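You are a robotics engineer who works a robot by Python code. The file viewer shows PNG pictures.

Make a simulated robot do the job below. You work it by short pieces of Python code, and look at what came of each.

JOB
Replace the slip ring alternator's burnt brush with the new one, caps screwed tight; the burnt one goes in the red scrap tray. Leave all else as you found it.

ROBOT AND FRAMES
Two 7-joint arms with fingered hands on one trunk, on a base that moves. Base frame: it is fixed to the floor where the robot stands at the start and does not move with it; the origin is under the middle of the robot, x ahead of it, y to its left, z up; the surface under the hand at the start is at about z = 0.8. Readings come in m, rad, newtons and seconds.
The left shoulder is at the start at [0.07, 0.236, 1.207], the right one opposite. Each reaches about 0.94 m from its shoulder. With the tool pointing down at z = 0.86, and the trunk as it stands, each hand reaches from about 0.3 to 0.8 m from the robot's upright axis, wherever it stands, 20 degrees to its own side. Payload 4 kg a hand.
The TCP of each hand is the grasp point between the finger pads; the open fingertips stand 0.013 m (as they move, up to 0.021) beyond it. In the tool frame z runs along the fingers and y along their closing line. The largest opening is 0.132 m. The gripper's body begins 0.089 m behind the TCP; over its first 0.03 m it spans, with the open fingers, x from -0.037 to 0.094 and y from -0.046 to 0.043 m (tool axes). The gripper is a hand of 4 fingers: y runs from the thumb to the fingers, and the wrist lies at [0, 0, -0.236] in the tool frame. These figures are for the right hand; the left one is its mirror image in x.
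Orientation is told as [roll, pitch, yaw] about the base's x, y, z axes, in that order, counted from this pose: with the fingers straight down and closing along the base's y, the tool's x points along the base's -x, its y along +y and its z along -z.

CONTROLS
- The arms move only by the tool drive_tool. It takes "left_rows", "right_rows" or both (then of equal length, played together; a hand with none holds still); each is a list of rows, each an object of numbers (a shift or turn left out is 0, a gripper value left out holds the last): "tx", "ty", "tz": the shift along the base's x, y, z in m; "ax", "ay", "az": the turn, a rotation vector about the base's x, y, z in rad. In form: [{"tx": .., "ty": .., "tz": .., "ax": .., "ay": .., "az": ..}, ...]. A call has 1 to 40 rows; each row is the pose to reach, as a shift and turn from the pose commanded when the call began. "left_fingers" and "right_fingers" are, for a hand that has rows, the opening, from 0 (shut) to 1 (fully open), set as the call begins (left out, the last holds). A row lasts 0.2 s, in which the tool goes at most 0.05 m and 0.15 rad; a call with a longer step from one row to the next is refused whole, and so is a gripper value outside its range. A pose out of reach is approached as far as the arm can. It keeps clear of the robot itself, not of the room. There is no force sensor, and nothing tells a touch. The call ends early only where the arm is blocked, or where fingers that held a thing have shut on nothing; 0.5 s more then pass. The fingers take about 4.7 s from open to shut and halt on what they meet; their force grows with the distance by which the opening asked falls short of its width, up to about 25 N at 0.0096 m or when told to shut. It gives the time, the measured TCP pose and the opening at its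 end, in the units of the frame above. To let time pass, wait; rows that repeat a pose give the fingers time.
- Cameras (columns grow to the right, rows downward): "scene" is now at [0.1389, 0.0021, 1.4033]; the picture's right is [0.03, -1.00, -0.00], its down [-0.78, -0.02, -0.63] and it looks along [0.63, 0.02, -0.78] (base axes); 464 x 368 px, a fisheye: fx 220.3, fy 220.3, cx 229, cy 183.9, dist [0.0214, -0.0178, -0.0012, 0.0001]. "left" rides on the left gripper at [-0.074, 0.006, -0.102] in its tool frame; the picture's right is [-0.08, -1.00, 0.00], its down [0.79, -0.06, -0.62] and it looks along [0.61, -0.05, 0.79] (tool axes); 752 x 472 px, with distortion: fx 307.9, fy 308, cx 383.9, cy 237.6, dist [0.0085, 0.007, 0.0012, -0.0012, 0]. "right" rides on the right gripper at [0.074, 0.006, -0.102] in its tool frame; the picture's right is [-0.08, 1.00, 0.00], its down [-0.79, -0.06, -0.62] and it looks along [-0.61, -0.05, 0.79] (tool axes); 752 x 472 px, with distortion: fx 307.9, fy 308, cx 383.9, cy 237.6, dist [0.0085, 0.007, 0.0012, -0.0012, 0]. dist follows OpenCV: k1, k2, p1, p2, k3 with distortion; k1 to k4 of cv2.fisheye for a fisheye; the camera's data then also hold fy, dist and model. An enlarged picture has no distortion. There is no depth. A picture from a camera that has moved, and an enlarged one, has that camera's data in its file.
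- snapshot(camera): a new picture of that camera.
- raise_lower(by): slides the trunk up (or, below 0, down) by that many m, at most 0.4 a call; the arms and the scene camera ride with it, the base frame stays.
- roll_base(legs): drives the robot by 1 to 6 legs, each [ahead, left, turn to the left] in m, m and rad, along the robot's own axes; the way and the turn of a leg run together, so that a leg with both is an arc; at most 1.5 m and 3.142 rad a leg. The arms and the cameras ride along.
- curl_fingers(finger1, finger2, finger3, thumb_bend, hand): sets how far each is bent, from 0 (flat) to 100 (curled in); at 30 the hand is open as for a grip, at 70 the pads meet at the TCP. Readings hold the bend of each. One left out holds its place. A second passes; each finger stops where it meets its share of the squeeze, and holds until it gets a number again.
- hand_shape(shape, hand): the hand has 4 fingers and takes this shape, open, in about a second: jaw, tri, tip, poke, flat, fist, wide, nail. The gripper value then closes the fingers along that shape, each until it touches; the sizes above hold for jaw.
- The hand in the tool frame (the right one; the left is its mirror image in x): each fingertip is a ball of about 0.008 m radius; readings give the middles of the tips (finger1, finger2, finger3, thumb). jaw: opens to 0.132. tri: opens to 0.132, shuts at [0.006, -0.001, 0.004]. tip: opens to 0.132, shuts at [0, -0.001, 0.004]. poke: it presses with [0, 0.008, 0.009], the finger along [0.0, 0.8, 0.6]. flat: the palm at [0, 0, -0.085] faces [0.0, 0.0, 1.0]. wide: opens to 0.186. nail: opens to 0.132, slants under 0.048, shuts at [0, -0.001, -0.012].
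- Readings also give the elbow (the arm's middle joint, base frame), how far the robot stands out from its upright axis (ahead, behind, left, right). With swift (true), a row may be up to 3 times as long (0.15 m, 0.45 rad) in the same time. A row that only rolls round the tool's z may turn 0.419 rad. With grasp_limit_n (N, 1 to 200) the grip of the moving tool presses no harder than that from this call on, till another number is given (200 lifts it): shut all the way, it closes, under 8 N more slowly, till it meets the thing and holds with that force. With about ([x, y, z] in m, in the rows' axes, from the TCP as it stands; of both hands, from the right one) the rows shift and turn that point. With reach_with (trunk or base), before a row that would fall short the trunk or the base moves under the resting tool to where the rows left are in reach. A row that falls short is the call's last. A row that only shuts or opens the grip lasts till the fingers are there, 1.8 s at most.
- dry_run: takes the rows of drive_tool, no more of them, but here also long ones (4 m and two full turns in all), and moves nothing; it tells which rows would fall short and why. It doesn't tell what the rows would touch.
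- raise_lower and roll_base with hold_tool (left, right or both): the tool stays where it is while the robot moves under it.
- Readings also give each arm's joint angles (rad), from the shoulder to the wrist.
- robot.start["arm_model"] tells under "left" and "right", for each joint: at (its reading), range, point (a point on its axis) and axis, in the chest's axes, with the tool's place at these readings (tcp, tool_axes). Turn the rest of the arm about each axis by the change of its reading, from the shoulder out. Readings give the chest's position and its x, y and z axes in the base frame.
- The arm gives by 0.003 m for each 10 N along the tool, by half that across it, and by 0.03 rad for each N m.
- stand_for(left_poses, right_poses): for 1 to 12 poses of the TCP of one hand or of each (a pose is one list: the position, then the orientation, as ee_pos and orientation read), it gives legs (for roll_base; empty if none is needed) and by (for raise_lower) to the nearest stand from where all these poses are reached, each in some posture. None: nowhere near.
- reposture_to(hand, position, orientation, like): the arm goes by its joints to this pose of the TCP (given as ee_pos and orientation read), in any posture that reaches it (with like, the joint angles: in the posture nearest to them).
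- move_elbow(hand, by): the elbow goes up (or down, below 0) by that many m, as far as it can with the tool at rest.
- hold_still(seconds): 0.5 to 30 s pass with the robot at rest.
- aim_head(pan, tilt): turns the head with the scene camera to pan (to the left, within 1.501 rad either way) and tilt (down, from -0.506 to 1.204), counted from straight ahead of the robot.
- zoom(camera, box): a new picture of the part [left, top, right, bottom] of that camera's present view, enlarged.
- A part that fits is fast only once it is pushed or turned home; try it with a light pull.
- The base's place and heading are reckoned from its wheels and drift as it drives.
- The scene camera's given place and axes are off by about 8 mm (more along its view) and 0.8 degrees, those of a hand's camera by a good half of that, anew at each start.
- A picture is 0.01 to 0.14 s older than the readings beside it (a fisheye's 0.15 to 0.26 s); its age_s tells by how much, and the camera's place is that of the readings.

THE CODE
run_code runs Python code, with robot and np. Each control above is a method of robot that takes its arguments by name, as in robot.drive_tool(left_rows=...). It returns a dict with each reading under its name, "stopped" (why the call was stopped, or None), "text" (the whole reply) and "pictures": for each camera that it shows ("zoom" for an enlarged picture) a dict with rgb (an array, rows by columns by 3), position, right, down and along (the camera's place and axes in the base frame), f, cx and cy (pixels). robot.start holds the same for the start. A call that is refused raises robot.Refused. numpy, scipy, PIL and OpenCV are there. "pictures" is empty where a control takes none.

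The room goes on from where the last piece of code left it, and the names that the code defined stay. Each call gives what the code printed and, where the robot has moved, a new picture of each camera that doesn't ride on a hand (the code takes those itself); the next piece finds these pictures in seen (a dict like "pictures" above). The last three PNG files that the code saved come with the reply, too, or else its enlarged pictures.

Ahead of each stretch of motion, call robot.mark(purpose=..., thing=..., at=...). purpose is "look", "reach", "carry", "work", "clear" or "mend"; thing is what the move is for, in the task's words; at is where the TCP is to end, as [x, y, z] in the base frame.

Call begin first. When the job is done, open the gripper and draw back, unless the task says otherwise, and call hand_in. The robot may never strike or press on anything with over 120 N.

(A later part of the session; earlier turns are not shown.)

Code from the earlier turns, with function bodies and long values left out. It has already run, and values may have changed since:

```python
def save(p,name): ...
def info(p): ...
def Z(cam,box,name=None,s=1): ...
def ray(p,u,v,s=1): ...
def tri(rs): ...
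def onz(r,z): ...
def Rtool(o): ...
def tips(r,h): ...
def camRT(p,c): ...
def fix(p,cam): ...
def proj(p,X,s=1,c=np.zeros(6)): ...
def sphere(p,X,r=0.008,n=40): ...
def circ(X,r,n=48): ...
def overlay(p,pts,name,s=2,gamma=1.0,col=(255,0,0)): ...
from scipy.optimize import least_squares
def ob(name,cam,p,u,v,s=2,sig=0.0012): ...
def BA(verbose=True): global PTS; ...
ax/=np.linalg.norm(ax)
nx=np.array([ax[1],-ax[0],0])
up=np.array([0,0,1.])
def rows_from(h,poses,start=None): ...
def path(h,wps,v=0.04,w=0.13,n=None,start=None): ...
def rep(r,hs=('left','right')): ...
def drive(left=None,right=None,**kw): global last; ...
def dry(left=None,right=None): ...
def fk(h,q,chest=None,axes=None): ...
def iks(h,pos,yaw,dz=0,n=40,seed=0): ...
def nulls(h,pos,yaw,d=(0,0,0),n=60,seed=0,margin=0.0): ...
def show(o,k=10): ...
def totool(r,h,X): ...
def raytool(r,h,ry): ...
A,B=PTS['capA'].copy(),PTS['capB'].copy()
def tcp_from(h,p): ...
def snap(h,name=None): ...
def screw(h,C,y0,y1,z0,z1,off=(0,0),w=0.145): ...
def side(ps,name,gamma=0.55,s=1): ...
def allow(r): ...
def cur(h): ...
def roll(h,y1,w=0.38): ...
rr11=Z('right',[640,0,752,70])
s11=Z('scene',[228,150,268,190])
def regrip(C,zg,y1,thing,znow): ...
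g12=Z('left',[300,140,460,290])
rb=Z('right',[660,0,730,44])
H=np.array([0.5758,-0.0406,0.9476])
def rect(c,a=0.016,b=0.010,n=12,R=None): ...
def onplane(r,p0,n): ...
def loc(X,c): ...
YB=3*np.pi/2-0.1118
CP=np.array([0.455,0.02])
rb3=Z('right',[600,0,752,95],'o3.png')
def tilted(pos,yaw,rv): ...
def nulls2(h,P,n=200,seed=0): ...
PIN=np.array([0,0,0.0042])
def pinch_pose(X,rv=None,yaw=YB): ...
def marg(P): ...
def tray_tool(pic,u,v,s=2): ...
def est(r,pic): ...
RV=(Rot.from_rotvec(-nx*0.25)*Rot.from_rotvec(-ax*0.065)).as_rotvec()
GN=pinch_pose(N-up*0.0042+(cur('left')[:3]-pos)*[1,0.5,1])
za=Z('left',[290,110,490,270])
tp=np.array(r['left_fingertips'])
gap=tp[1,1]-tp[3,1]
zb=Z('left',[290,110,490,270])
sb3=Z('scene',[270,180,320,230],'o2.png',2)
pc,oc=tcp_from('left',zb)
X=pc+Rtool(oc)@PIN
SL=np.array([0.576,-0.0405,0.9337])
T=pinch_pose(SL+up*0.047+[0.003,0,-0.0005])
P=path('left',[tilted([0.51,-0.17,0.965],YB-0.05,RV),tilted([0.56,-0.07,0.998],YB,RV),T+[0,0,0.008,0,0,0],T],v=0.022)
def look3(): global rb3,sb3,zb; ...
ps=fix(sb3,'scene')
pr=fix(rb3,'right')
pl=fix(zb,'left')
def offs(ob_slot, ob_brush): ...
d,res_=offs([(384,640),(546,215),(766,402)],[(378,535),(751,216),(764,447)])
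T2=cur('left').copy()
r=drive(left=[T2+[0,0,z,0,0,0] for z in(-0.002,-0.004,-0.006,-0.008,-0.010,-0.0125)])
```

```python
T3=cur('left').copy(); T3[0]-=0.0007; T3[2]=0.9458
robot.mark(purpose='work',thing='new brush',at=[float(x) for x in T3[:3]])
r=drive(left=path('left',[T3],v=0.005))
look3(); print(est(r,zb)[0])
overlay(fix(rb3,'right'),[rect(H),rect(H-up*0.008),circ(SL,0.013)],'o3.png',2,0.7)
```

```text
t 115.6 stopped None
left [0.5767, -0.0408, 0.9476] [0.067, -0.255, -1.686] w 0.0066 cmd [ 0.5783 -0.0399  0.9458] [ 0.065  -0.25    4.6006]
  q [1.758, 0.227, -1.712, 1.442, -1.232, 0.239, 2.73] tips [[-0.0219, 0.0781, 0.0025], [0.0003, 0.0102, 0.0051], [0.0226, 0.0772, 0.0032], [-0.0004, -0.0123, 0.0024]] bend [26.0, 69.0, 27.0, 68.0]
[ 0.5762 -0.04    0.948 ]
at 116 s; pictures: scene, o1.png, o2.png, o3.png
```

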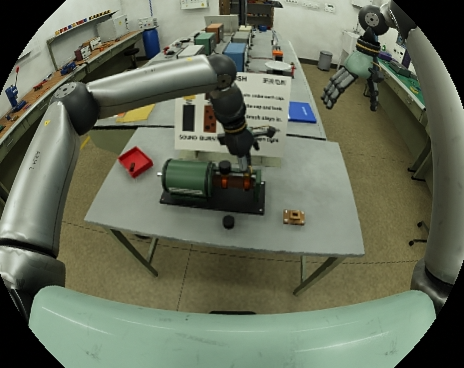

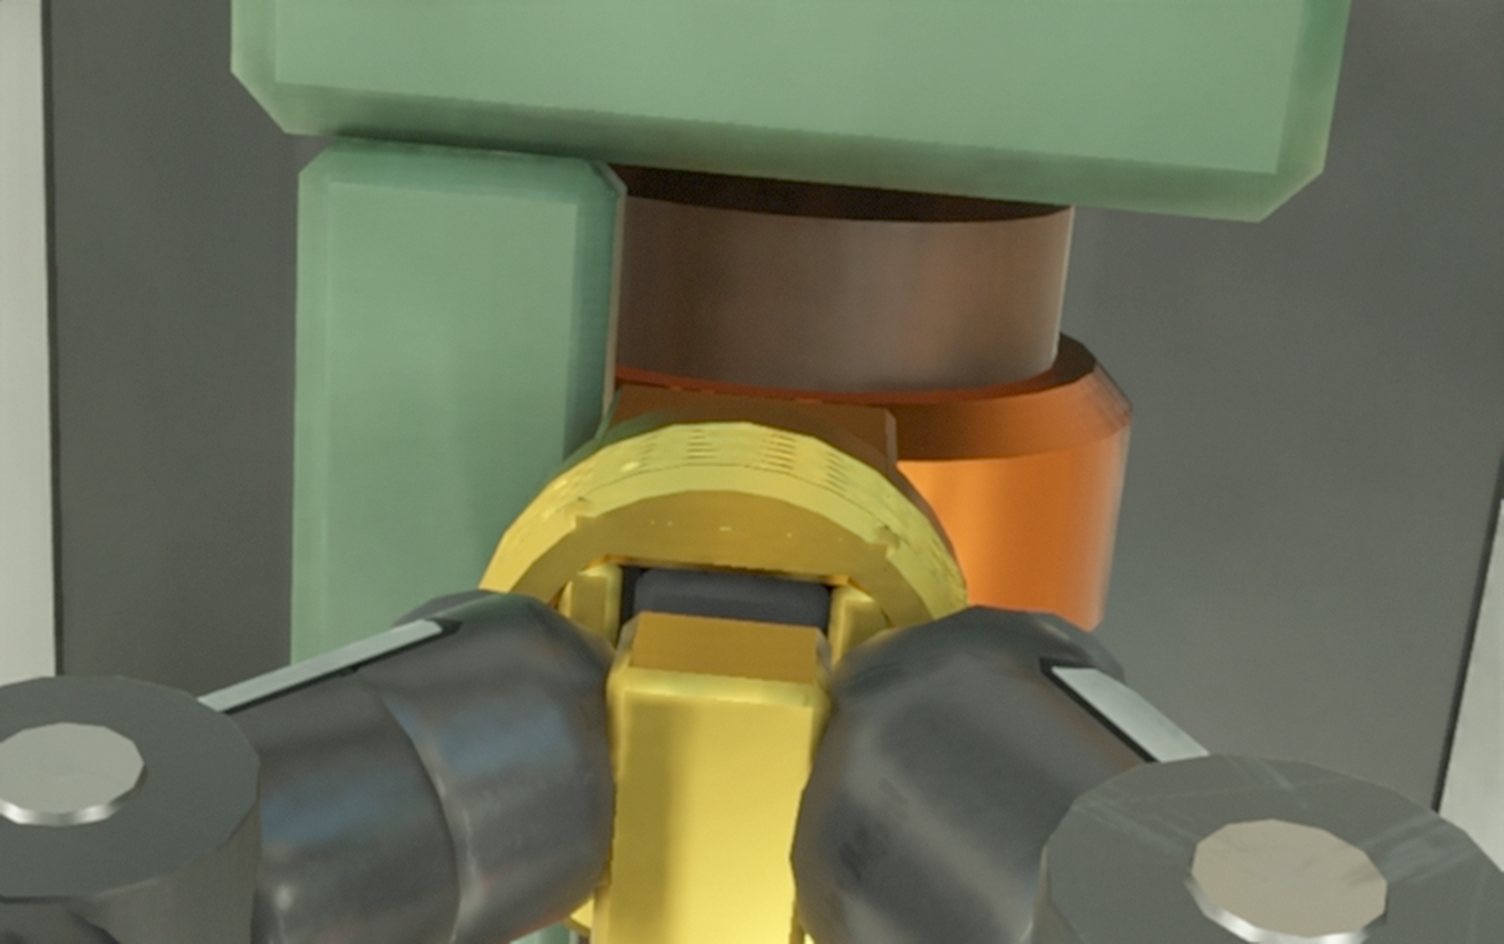

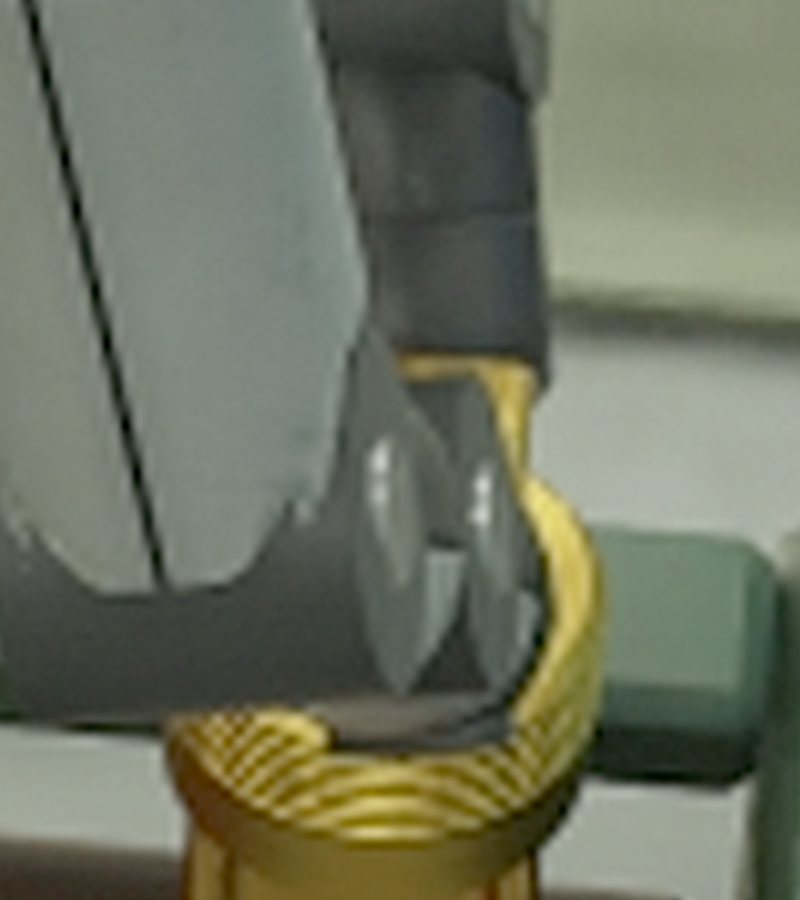

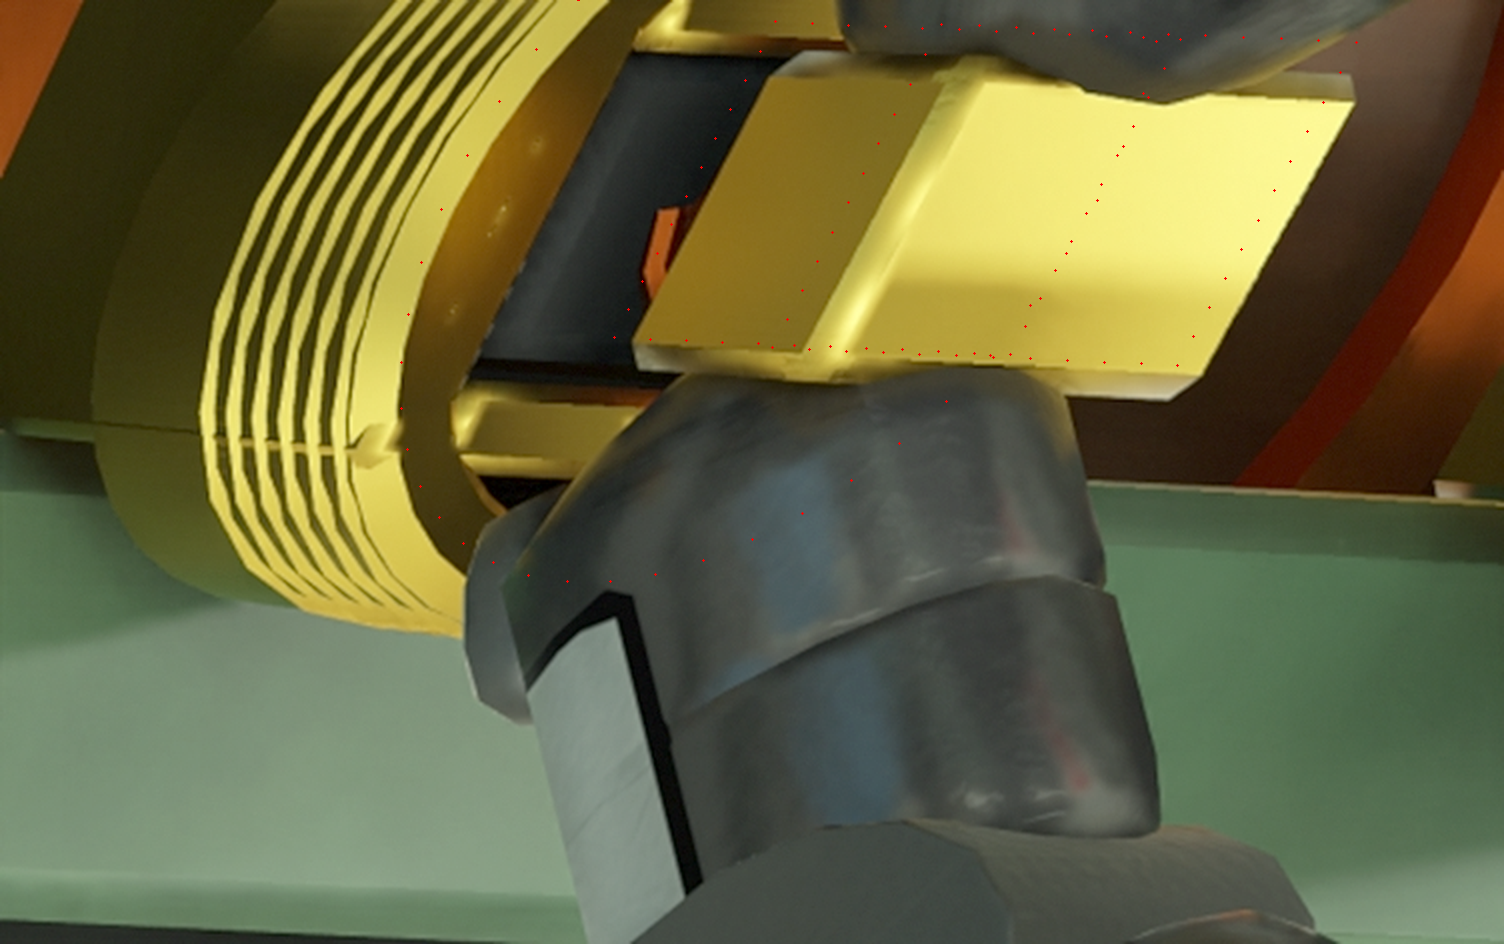

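```python
T4=T3+[0.0003,0,-0.001,0,0,0]
robot.mark(purpose='clear',thing='new brush',at=[0.56,-0.03,0.995])
P=np.r_[[T4]*3,path('left',[T4+[-0.001,0.002,0.025,0,0,0],tilted([0.555,-0.027,0.995],YB-0.05,RV*0.6)],v=0.02,start=[T4[:3],T4[3:]])]
r=drive(left=P,left_fingers=0.2)
rb4=Z('right',[660,0,730,44]); sb4=Z('scene',[228,145,268,185],'o2.png',2); side([rb,rb4],'o3.png',0.8)
```

```text
t 117.8 stopped None
left [0.553, -0.0271, 0.9947] [0.043, -0.156, -1.726] w 0.0274 cmd [ 0.555 -0.027  0.995] [ 0.0462 -0.1479  4.552 ]
  q [1.932, 0.194, -1.789, 1.499, -1.278, 0.38, 2.772] tips [[-0.023, 0.1008, -0.0116], [0.0004, 0.0223, 0.0044], [0.0232, 0.1029, -0.0121], [-0.0003, -0.023, 0.0035]] bend [2.0, 62.0, 1.0, 62.0]
at 118 s; pictures: scene, o2.png, o3.png
```

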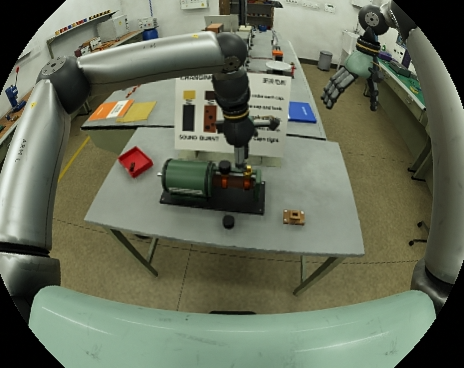

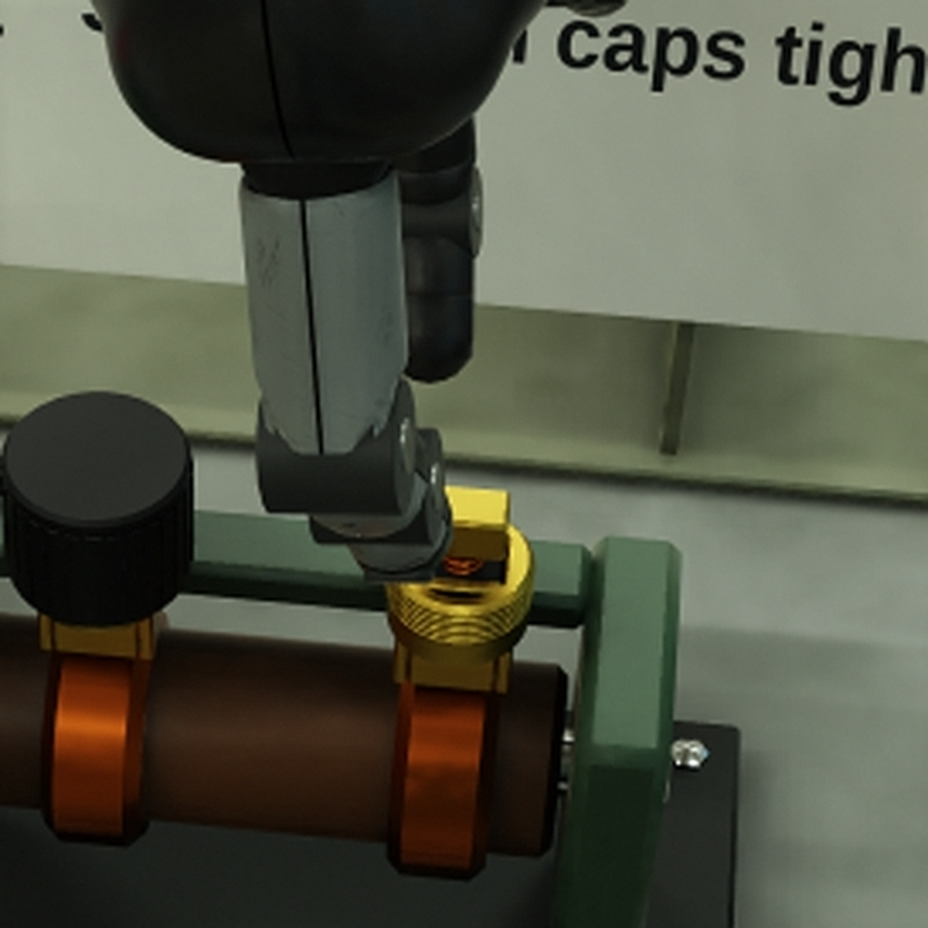

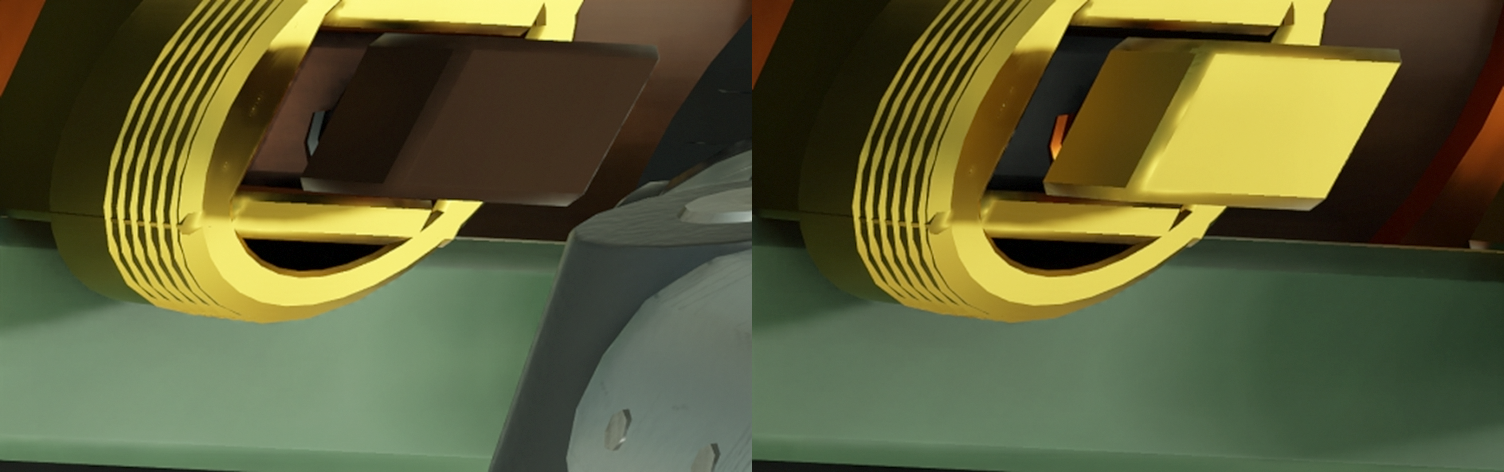

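```python
robot.mark(purpose='reach',thing='right brush cap',at=[0.455,0.02,0.822])
P=path('left',[[0.475,0.01,0.965,0.0,-0.03,4.35],[*CP,0.855,0,0,4.4]],v=0.02)
d=dry(left=P); assert 'every row' in d['text']
r=robot.hand_shape(shape='jaw',hand='left')
r=drive(left=P,left_fingers=0.37,grasp_limit_n=200)
zc2=Z('left',[260,60,540,300]); pos,R=est(r,zc2)
pc,oc=tcp_from('left',zc2)
CT=np.array([0.4535,0.020,0.8275])
overlay(fix(zc2,'left'),[circ(CT-pos+pc,0.0172),circ(CT-pos+pc-up*0.027,0.0172)],'o1.png',2,0.6)
```

```text
every row is in reach
left fingertips at the last pose, as now bent (base frame): [[0.543, -0.033, 0.867], [0.475, 0.013, 0.851], [0.559, 0.01, 0.868], [0.432, 0.026, 0.852]]
t 121.8 stopped None
left [0.4543, 0.0192, 0.8572] [0.001, -0.002, -1.887] w 0.0487 cmd [0.455 0.02  0.855] [0.  0.  4.4]
  q [1.794, 0.223, -1.95, 1.862, -1.194, 0.112, 2.875] tips [[-0.0234, 0.0319, 0.0046], [-0.0007, 0.0315, 0.0049], [0.0232, 0.0327, 0.0045], [-0.0003, -0.0338, 0.0042]] bend [55.0, 56.0, 55.0, 55.0]
at 122 s; pictures: scene, o1.png
```

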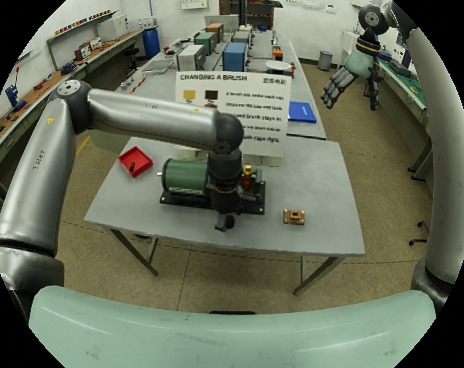

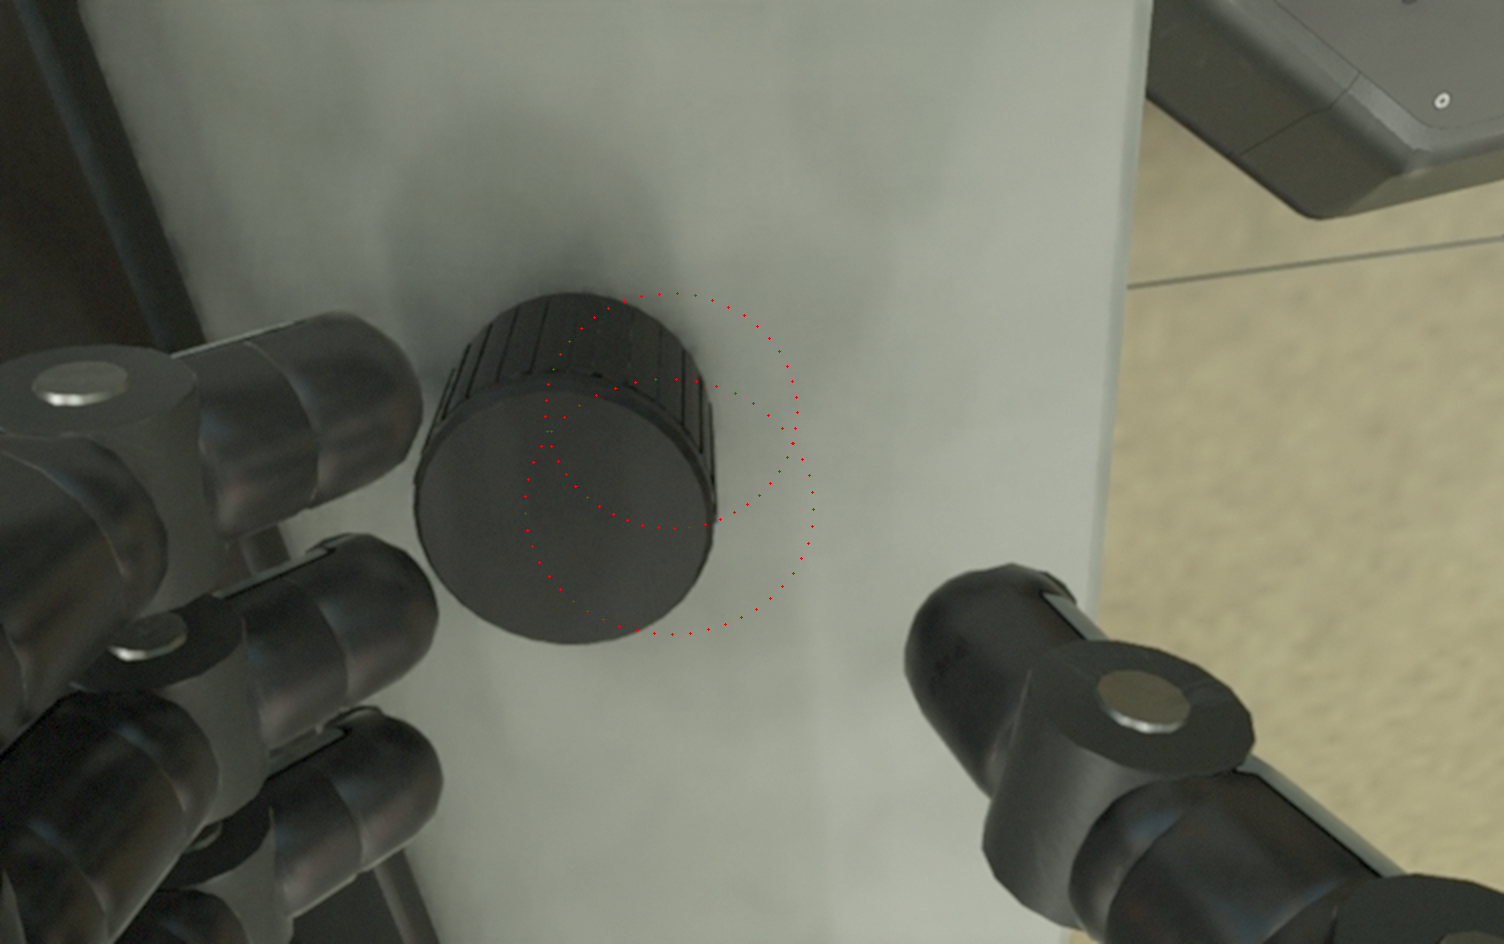

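```python
def fitcirc(pic,edge,rad,c0,s=2,freez=True):
    rs=[ray(pic,u,v,s) for u,v in edge]
    def f(c):
        return np.r_[[(np.linalg.norm((onz(r_,c[2])-c)[:2])-rad)/0.0002 for r_ in rs],(c[2]-c0[2])/(0.003 if freez else 0.0001)]
    s_=least_squares(f,c0,x_scale=0.001); return s_.x,s_.fun
edge=[(415,510),(717,508),(570,644),(565,381),(460,604),(677,603),(460,420),(671,419)]
print(fitcirc(fix(zc2,'left'),edge,0.0178,CT-pos+pc))
c,_=fitcirc(fix(zc2,'left'),edge,0.0178,CT-pos+pc-up*0.0005,freez=False); dxy=(c-pc)[:2]; print(dxy,c-pc+pos)
GC=cur('left').copy(); GC[:2]+=dxy; GC[2]=0.821
robot.mark(purpose='reach',thing='right brush cap',at=[float(x) for x in GC[:3]])
r=drive(left=path('left',[GC+[-0.001,0,0.021,0,0,0],GC],v=0.012))
g20=Z('left',[300,140,460,290]); side([g12,g20],'o1.png'); print(est(r,g20)[0])
```

```text
(array([0.4648, 0.0184, 0.8286]), array([ 0.6134,  0.7153, -0.4198, -0.1898,  2.0324, -2.2277, -2.6687,  2.044 ,  0.2959]))
[ 0.0121 -0.0022] [0.4657 0.018  0.8271]
t 123.4 stopped None
left [0.4664, 0.0169, 0.8228] [0.003, -0.002, -1.888] w 0.0487 cmd [0.4671 0.0178 0.821 ] [0.  0.  4.4]
  q [1.73, 0.199, -1.986, 1.78, -1.161, 0.068, 2.819] tips [[-0.0234, 0.0319, 0.0046], [-0.0007, 0.0315, 0.0049], [0.0232, 0.0327, 0.0045], [-0.0003, -0.0338, 0.0042]] bend [55.0, 55.0, 55.0, 55.0]
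[0.4663 0.0177 0.8226]
at 123 s; pictures: scene, o1.png
```

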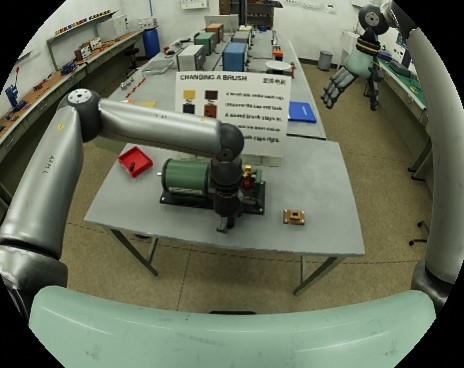

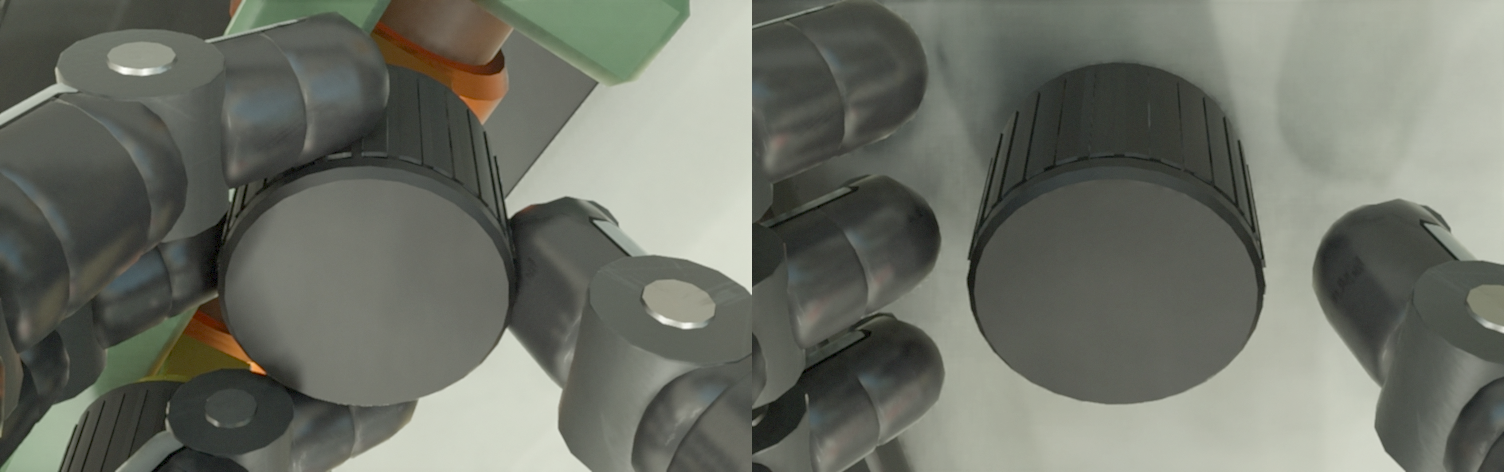

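```python
r=drive(left=[GC],left_fingers=0.0)
g21=Z('left',[300,140,460,290]); tp=np.array(r['left_fingertips']); gap=tp[1,1]-tp[3,1]; print(gap)
if 0.044<gap<0.053:
    P=path('left',[[0.472,0.014,0.93,0,0,4.45],[0.535,-0.025,0.995,0,0,4.68],[0.5765,-0.0395,0.987,0,0,4.8],[0.5775,-0.0398,0.975,0,0,4.8]],v=0.028)
    d=dry(left=P); assert 'every row' in d['text']
    robot.mark(purpose='carry',thing='right brush cap',at=[0.577,-0.04,0.95])
    r=drive(left=P)
g22=Z('left',[300,140,460,290]); side([g21,g22],'o1.png'); print(est(r,g22)[0])
s22=Z('scene',[228,145,268,185]); rr22=Z('right',[600,0,752,95]); overlay(s22,[],'o2.png',2,0.6); overlay(rr22,[],'o3.png',2,0.6)
```

```text
t 126.5 stopped None
left [0.4664, 0.0169, 0.8229] [0.005, -0.002, -1.888] w 0.0195 cmd [0.4671 0.0178 0.821 ] [0.  0.  4.4]
  q [1.73, 0.199, -1.986, 1.78, -1.161, 0.068, 2.819] tips [[-0.0232, -0.0016, 0.0031], [-0.0007, 0.0237, 0.0046], [0.0227, 0.0089, 0.0049], [-0.0002, -0.0238, 0.0026]] bend [74.0, 60.0, 70.0, 61.0]
0.0475
every row is in reach
left fingertips at the last pose, as now bent (base frame): [[0.576, -0.064, 0.973], [0.6, -0.038, 0.971], [0.583, -0.017, 0.971], [0.552, -0.043, 0.973]]
t 129.4 stopped None
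left [0.5754, -0.0403, 0.9762] [0.005, -0.003, -1.487] w 0.0189 cmd [ 0.5775 -0.0398  0.975 ] [0.  0.  4.8]
  q [2.002, -0.052, -2.009, 1.258, -1.258, 0.539, 2.958] tips [[-0.023, -0.0013, 0.0042], [-0.0007, 0.0237, 0.0046], [0.0228, 0.0081, 0.005], [0.0002, -0.0232, 0.0029]] bend [73.0, 60.0, 70.0, 61.0]
[ 0.575  -0.0396  0.9762]
at 129 s; pictures: scene, o1.png, o2.png, o3.png
```

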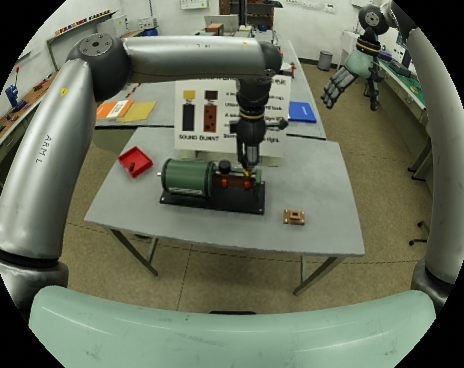

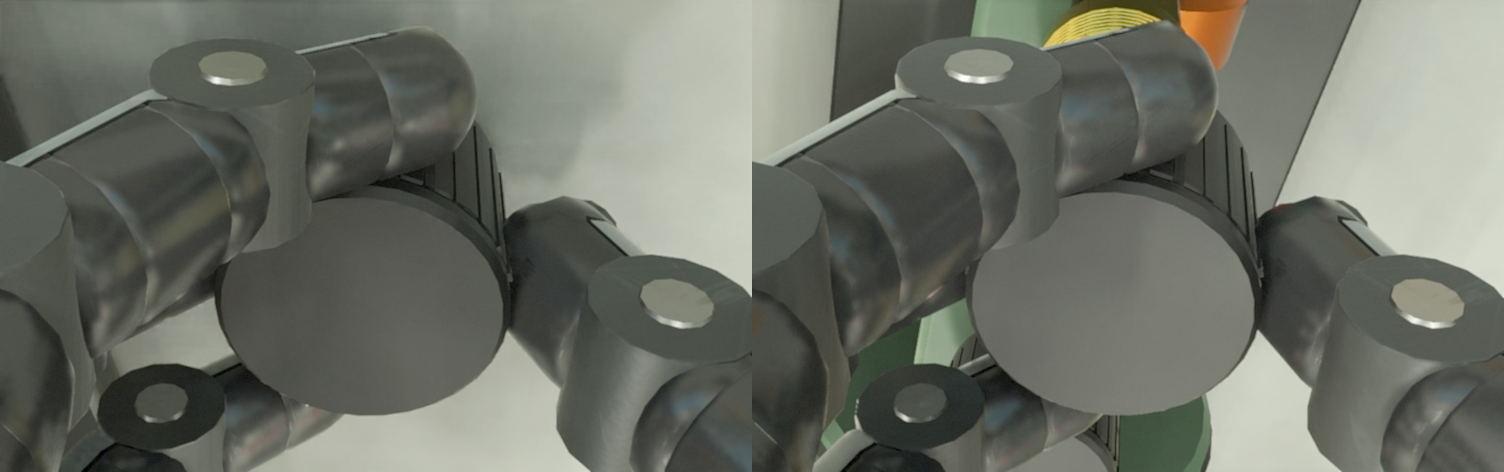

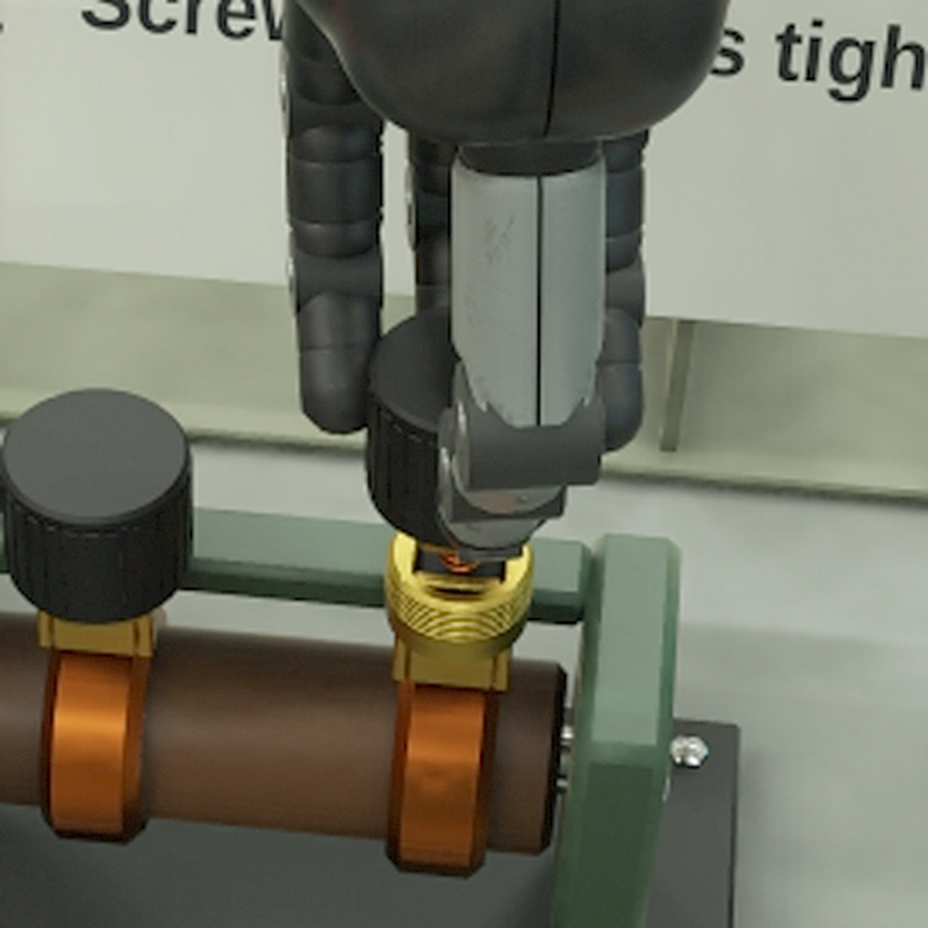

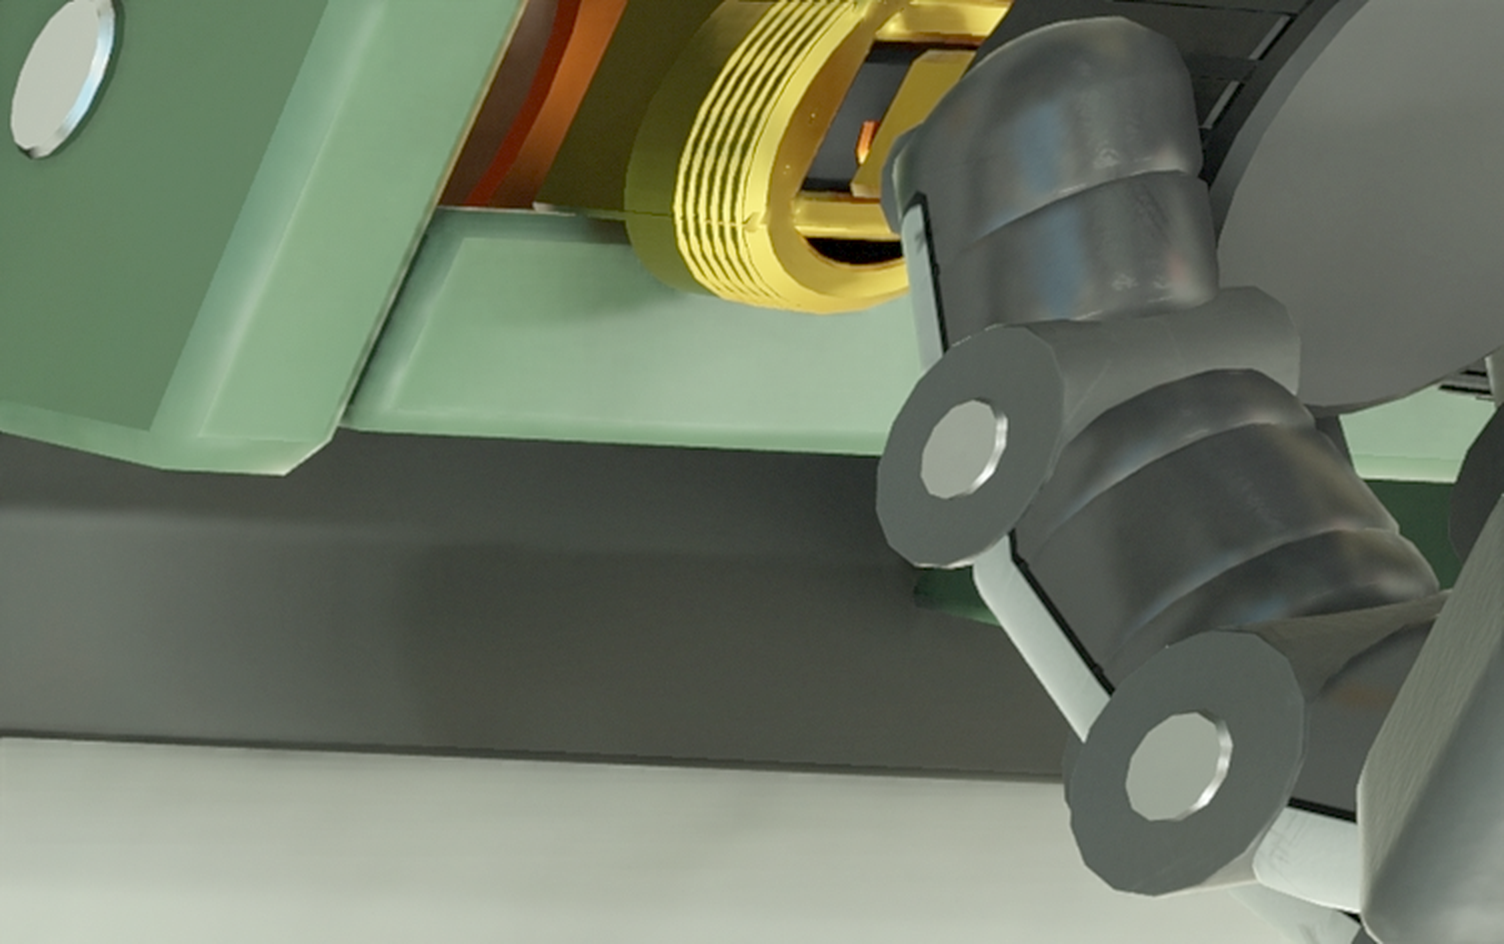

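```python
def shiftpic(p,X,uv,s):
    q=dict(p); d=(np.array(uv)-proj(p,X,s)[0])/s; q['cx']=p['cx']+d[0]; q['cy']=p['cy']+d[1]; print('shift',d); return q
ps=shiftpic(fix(s22,'scene'),A,(98,452),2)
pr=shiftpic(fix(rr22,'right'),SL-ax*0.0086,(834,113),2)
top=SL.copy(); top[2]=0.9822
g=[circ(SL,0.013),circ(top,0.0168),circ(top-up*0.028,0.0176),circ(A,0.0168),circ(A-up*0.028,0.0176)]
overlay(ps,g,None,5,0.5).crop((0,650,1500,1750)).save('o2.png'); overlay(pr,g[:3],'o3.png',2,0.6)
```

```text
shift [ 0.2706 -0.2642]
shift [-5.2254  5.8959]
at 129 s; pictures: o2.png, o3.png
```

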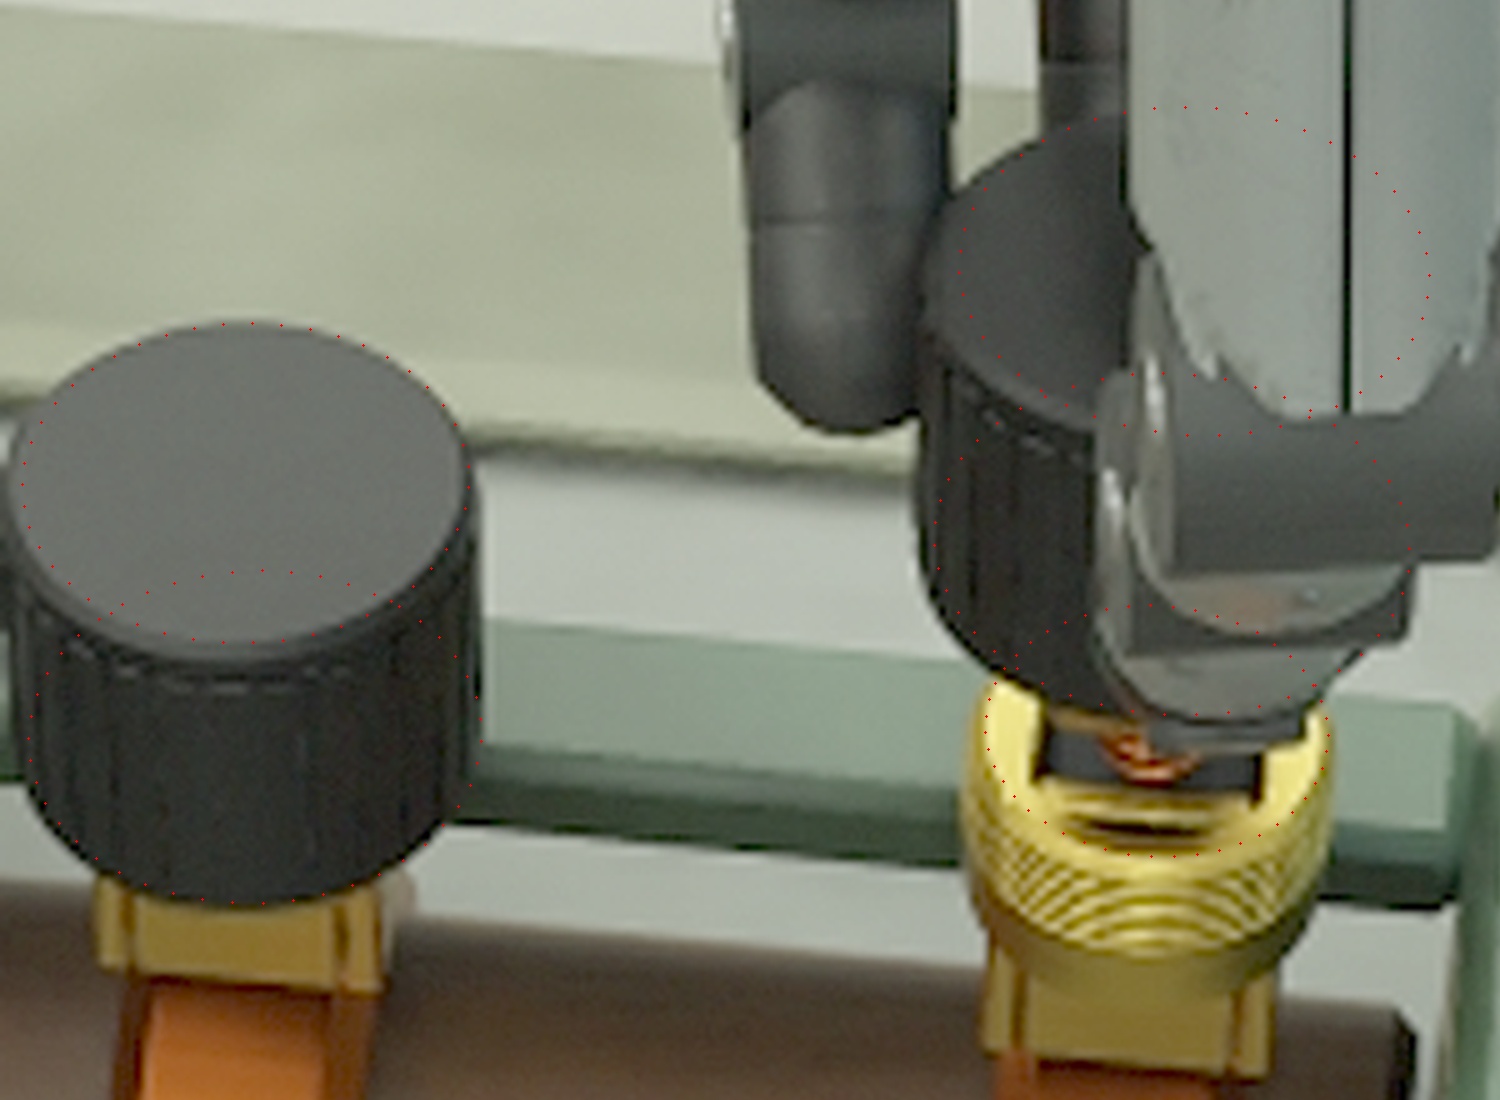

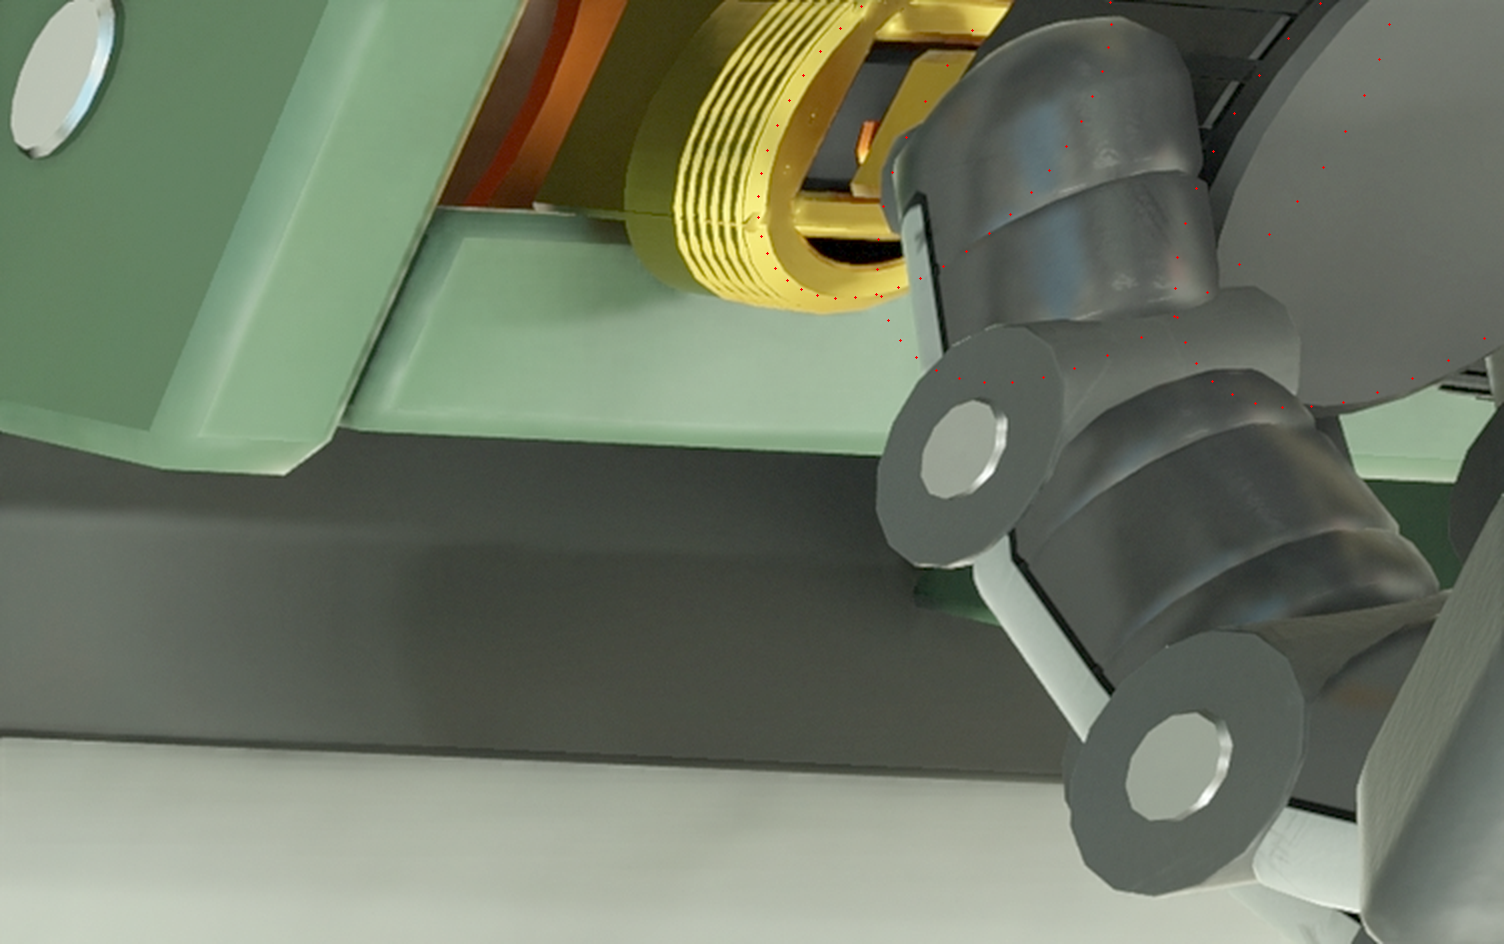

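```python
T=np.array([0.5778,-0.041,0.947,0,0,4.8])
r=drive(left=path('left',[T+[0,0,0.016,0,0,0],T],v=0.005))
g23=Z('left',[300,140,460,290]); side([g22,g23],'o1.png'); print(est(r,g23)[0])
s23=Z('scene',[228,150,268,190]); rr23=Z('right',[640,0,752,70]); side([s11,s23],'o2.png',s=2); side([rr11,rr23],'o3.png')
```

```text
t 131.5 stopped None
left [0.576, -0.0416, 0.9492] [0.005, -0.001, -1.479] w 0.0184 cmd [ 0.5778 -0.041   0.947 ] [0.  0.  4.8]
  q [1.95, -0.059, -2.018, 1.25, -1.237, 0.496, 2.971] tips [[-0.023, -0.0013, 0.0042], [-0.0007, 0.0237, 0.0046], [0.0232, 0.0069, 0.0037], [-0.0002, -0.0237, 0.0032]] bend [74.0, 61.0, 71.0, 61.0]
[ 0.5758 -0.0409  0.9495]
at 131 s; pictures: scene, o1.png, o2.png, o3.png
```

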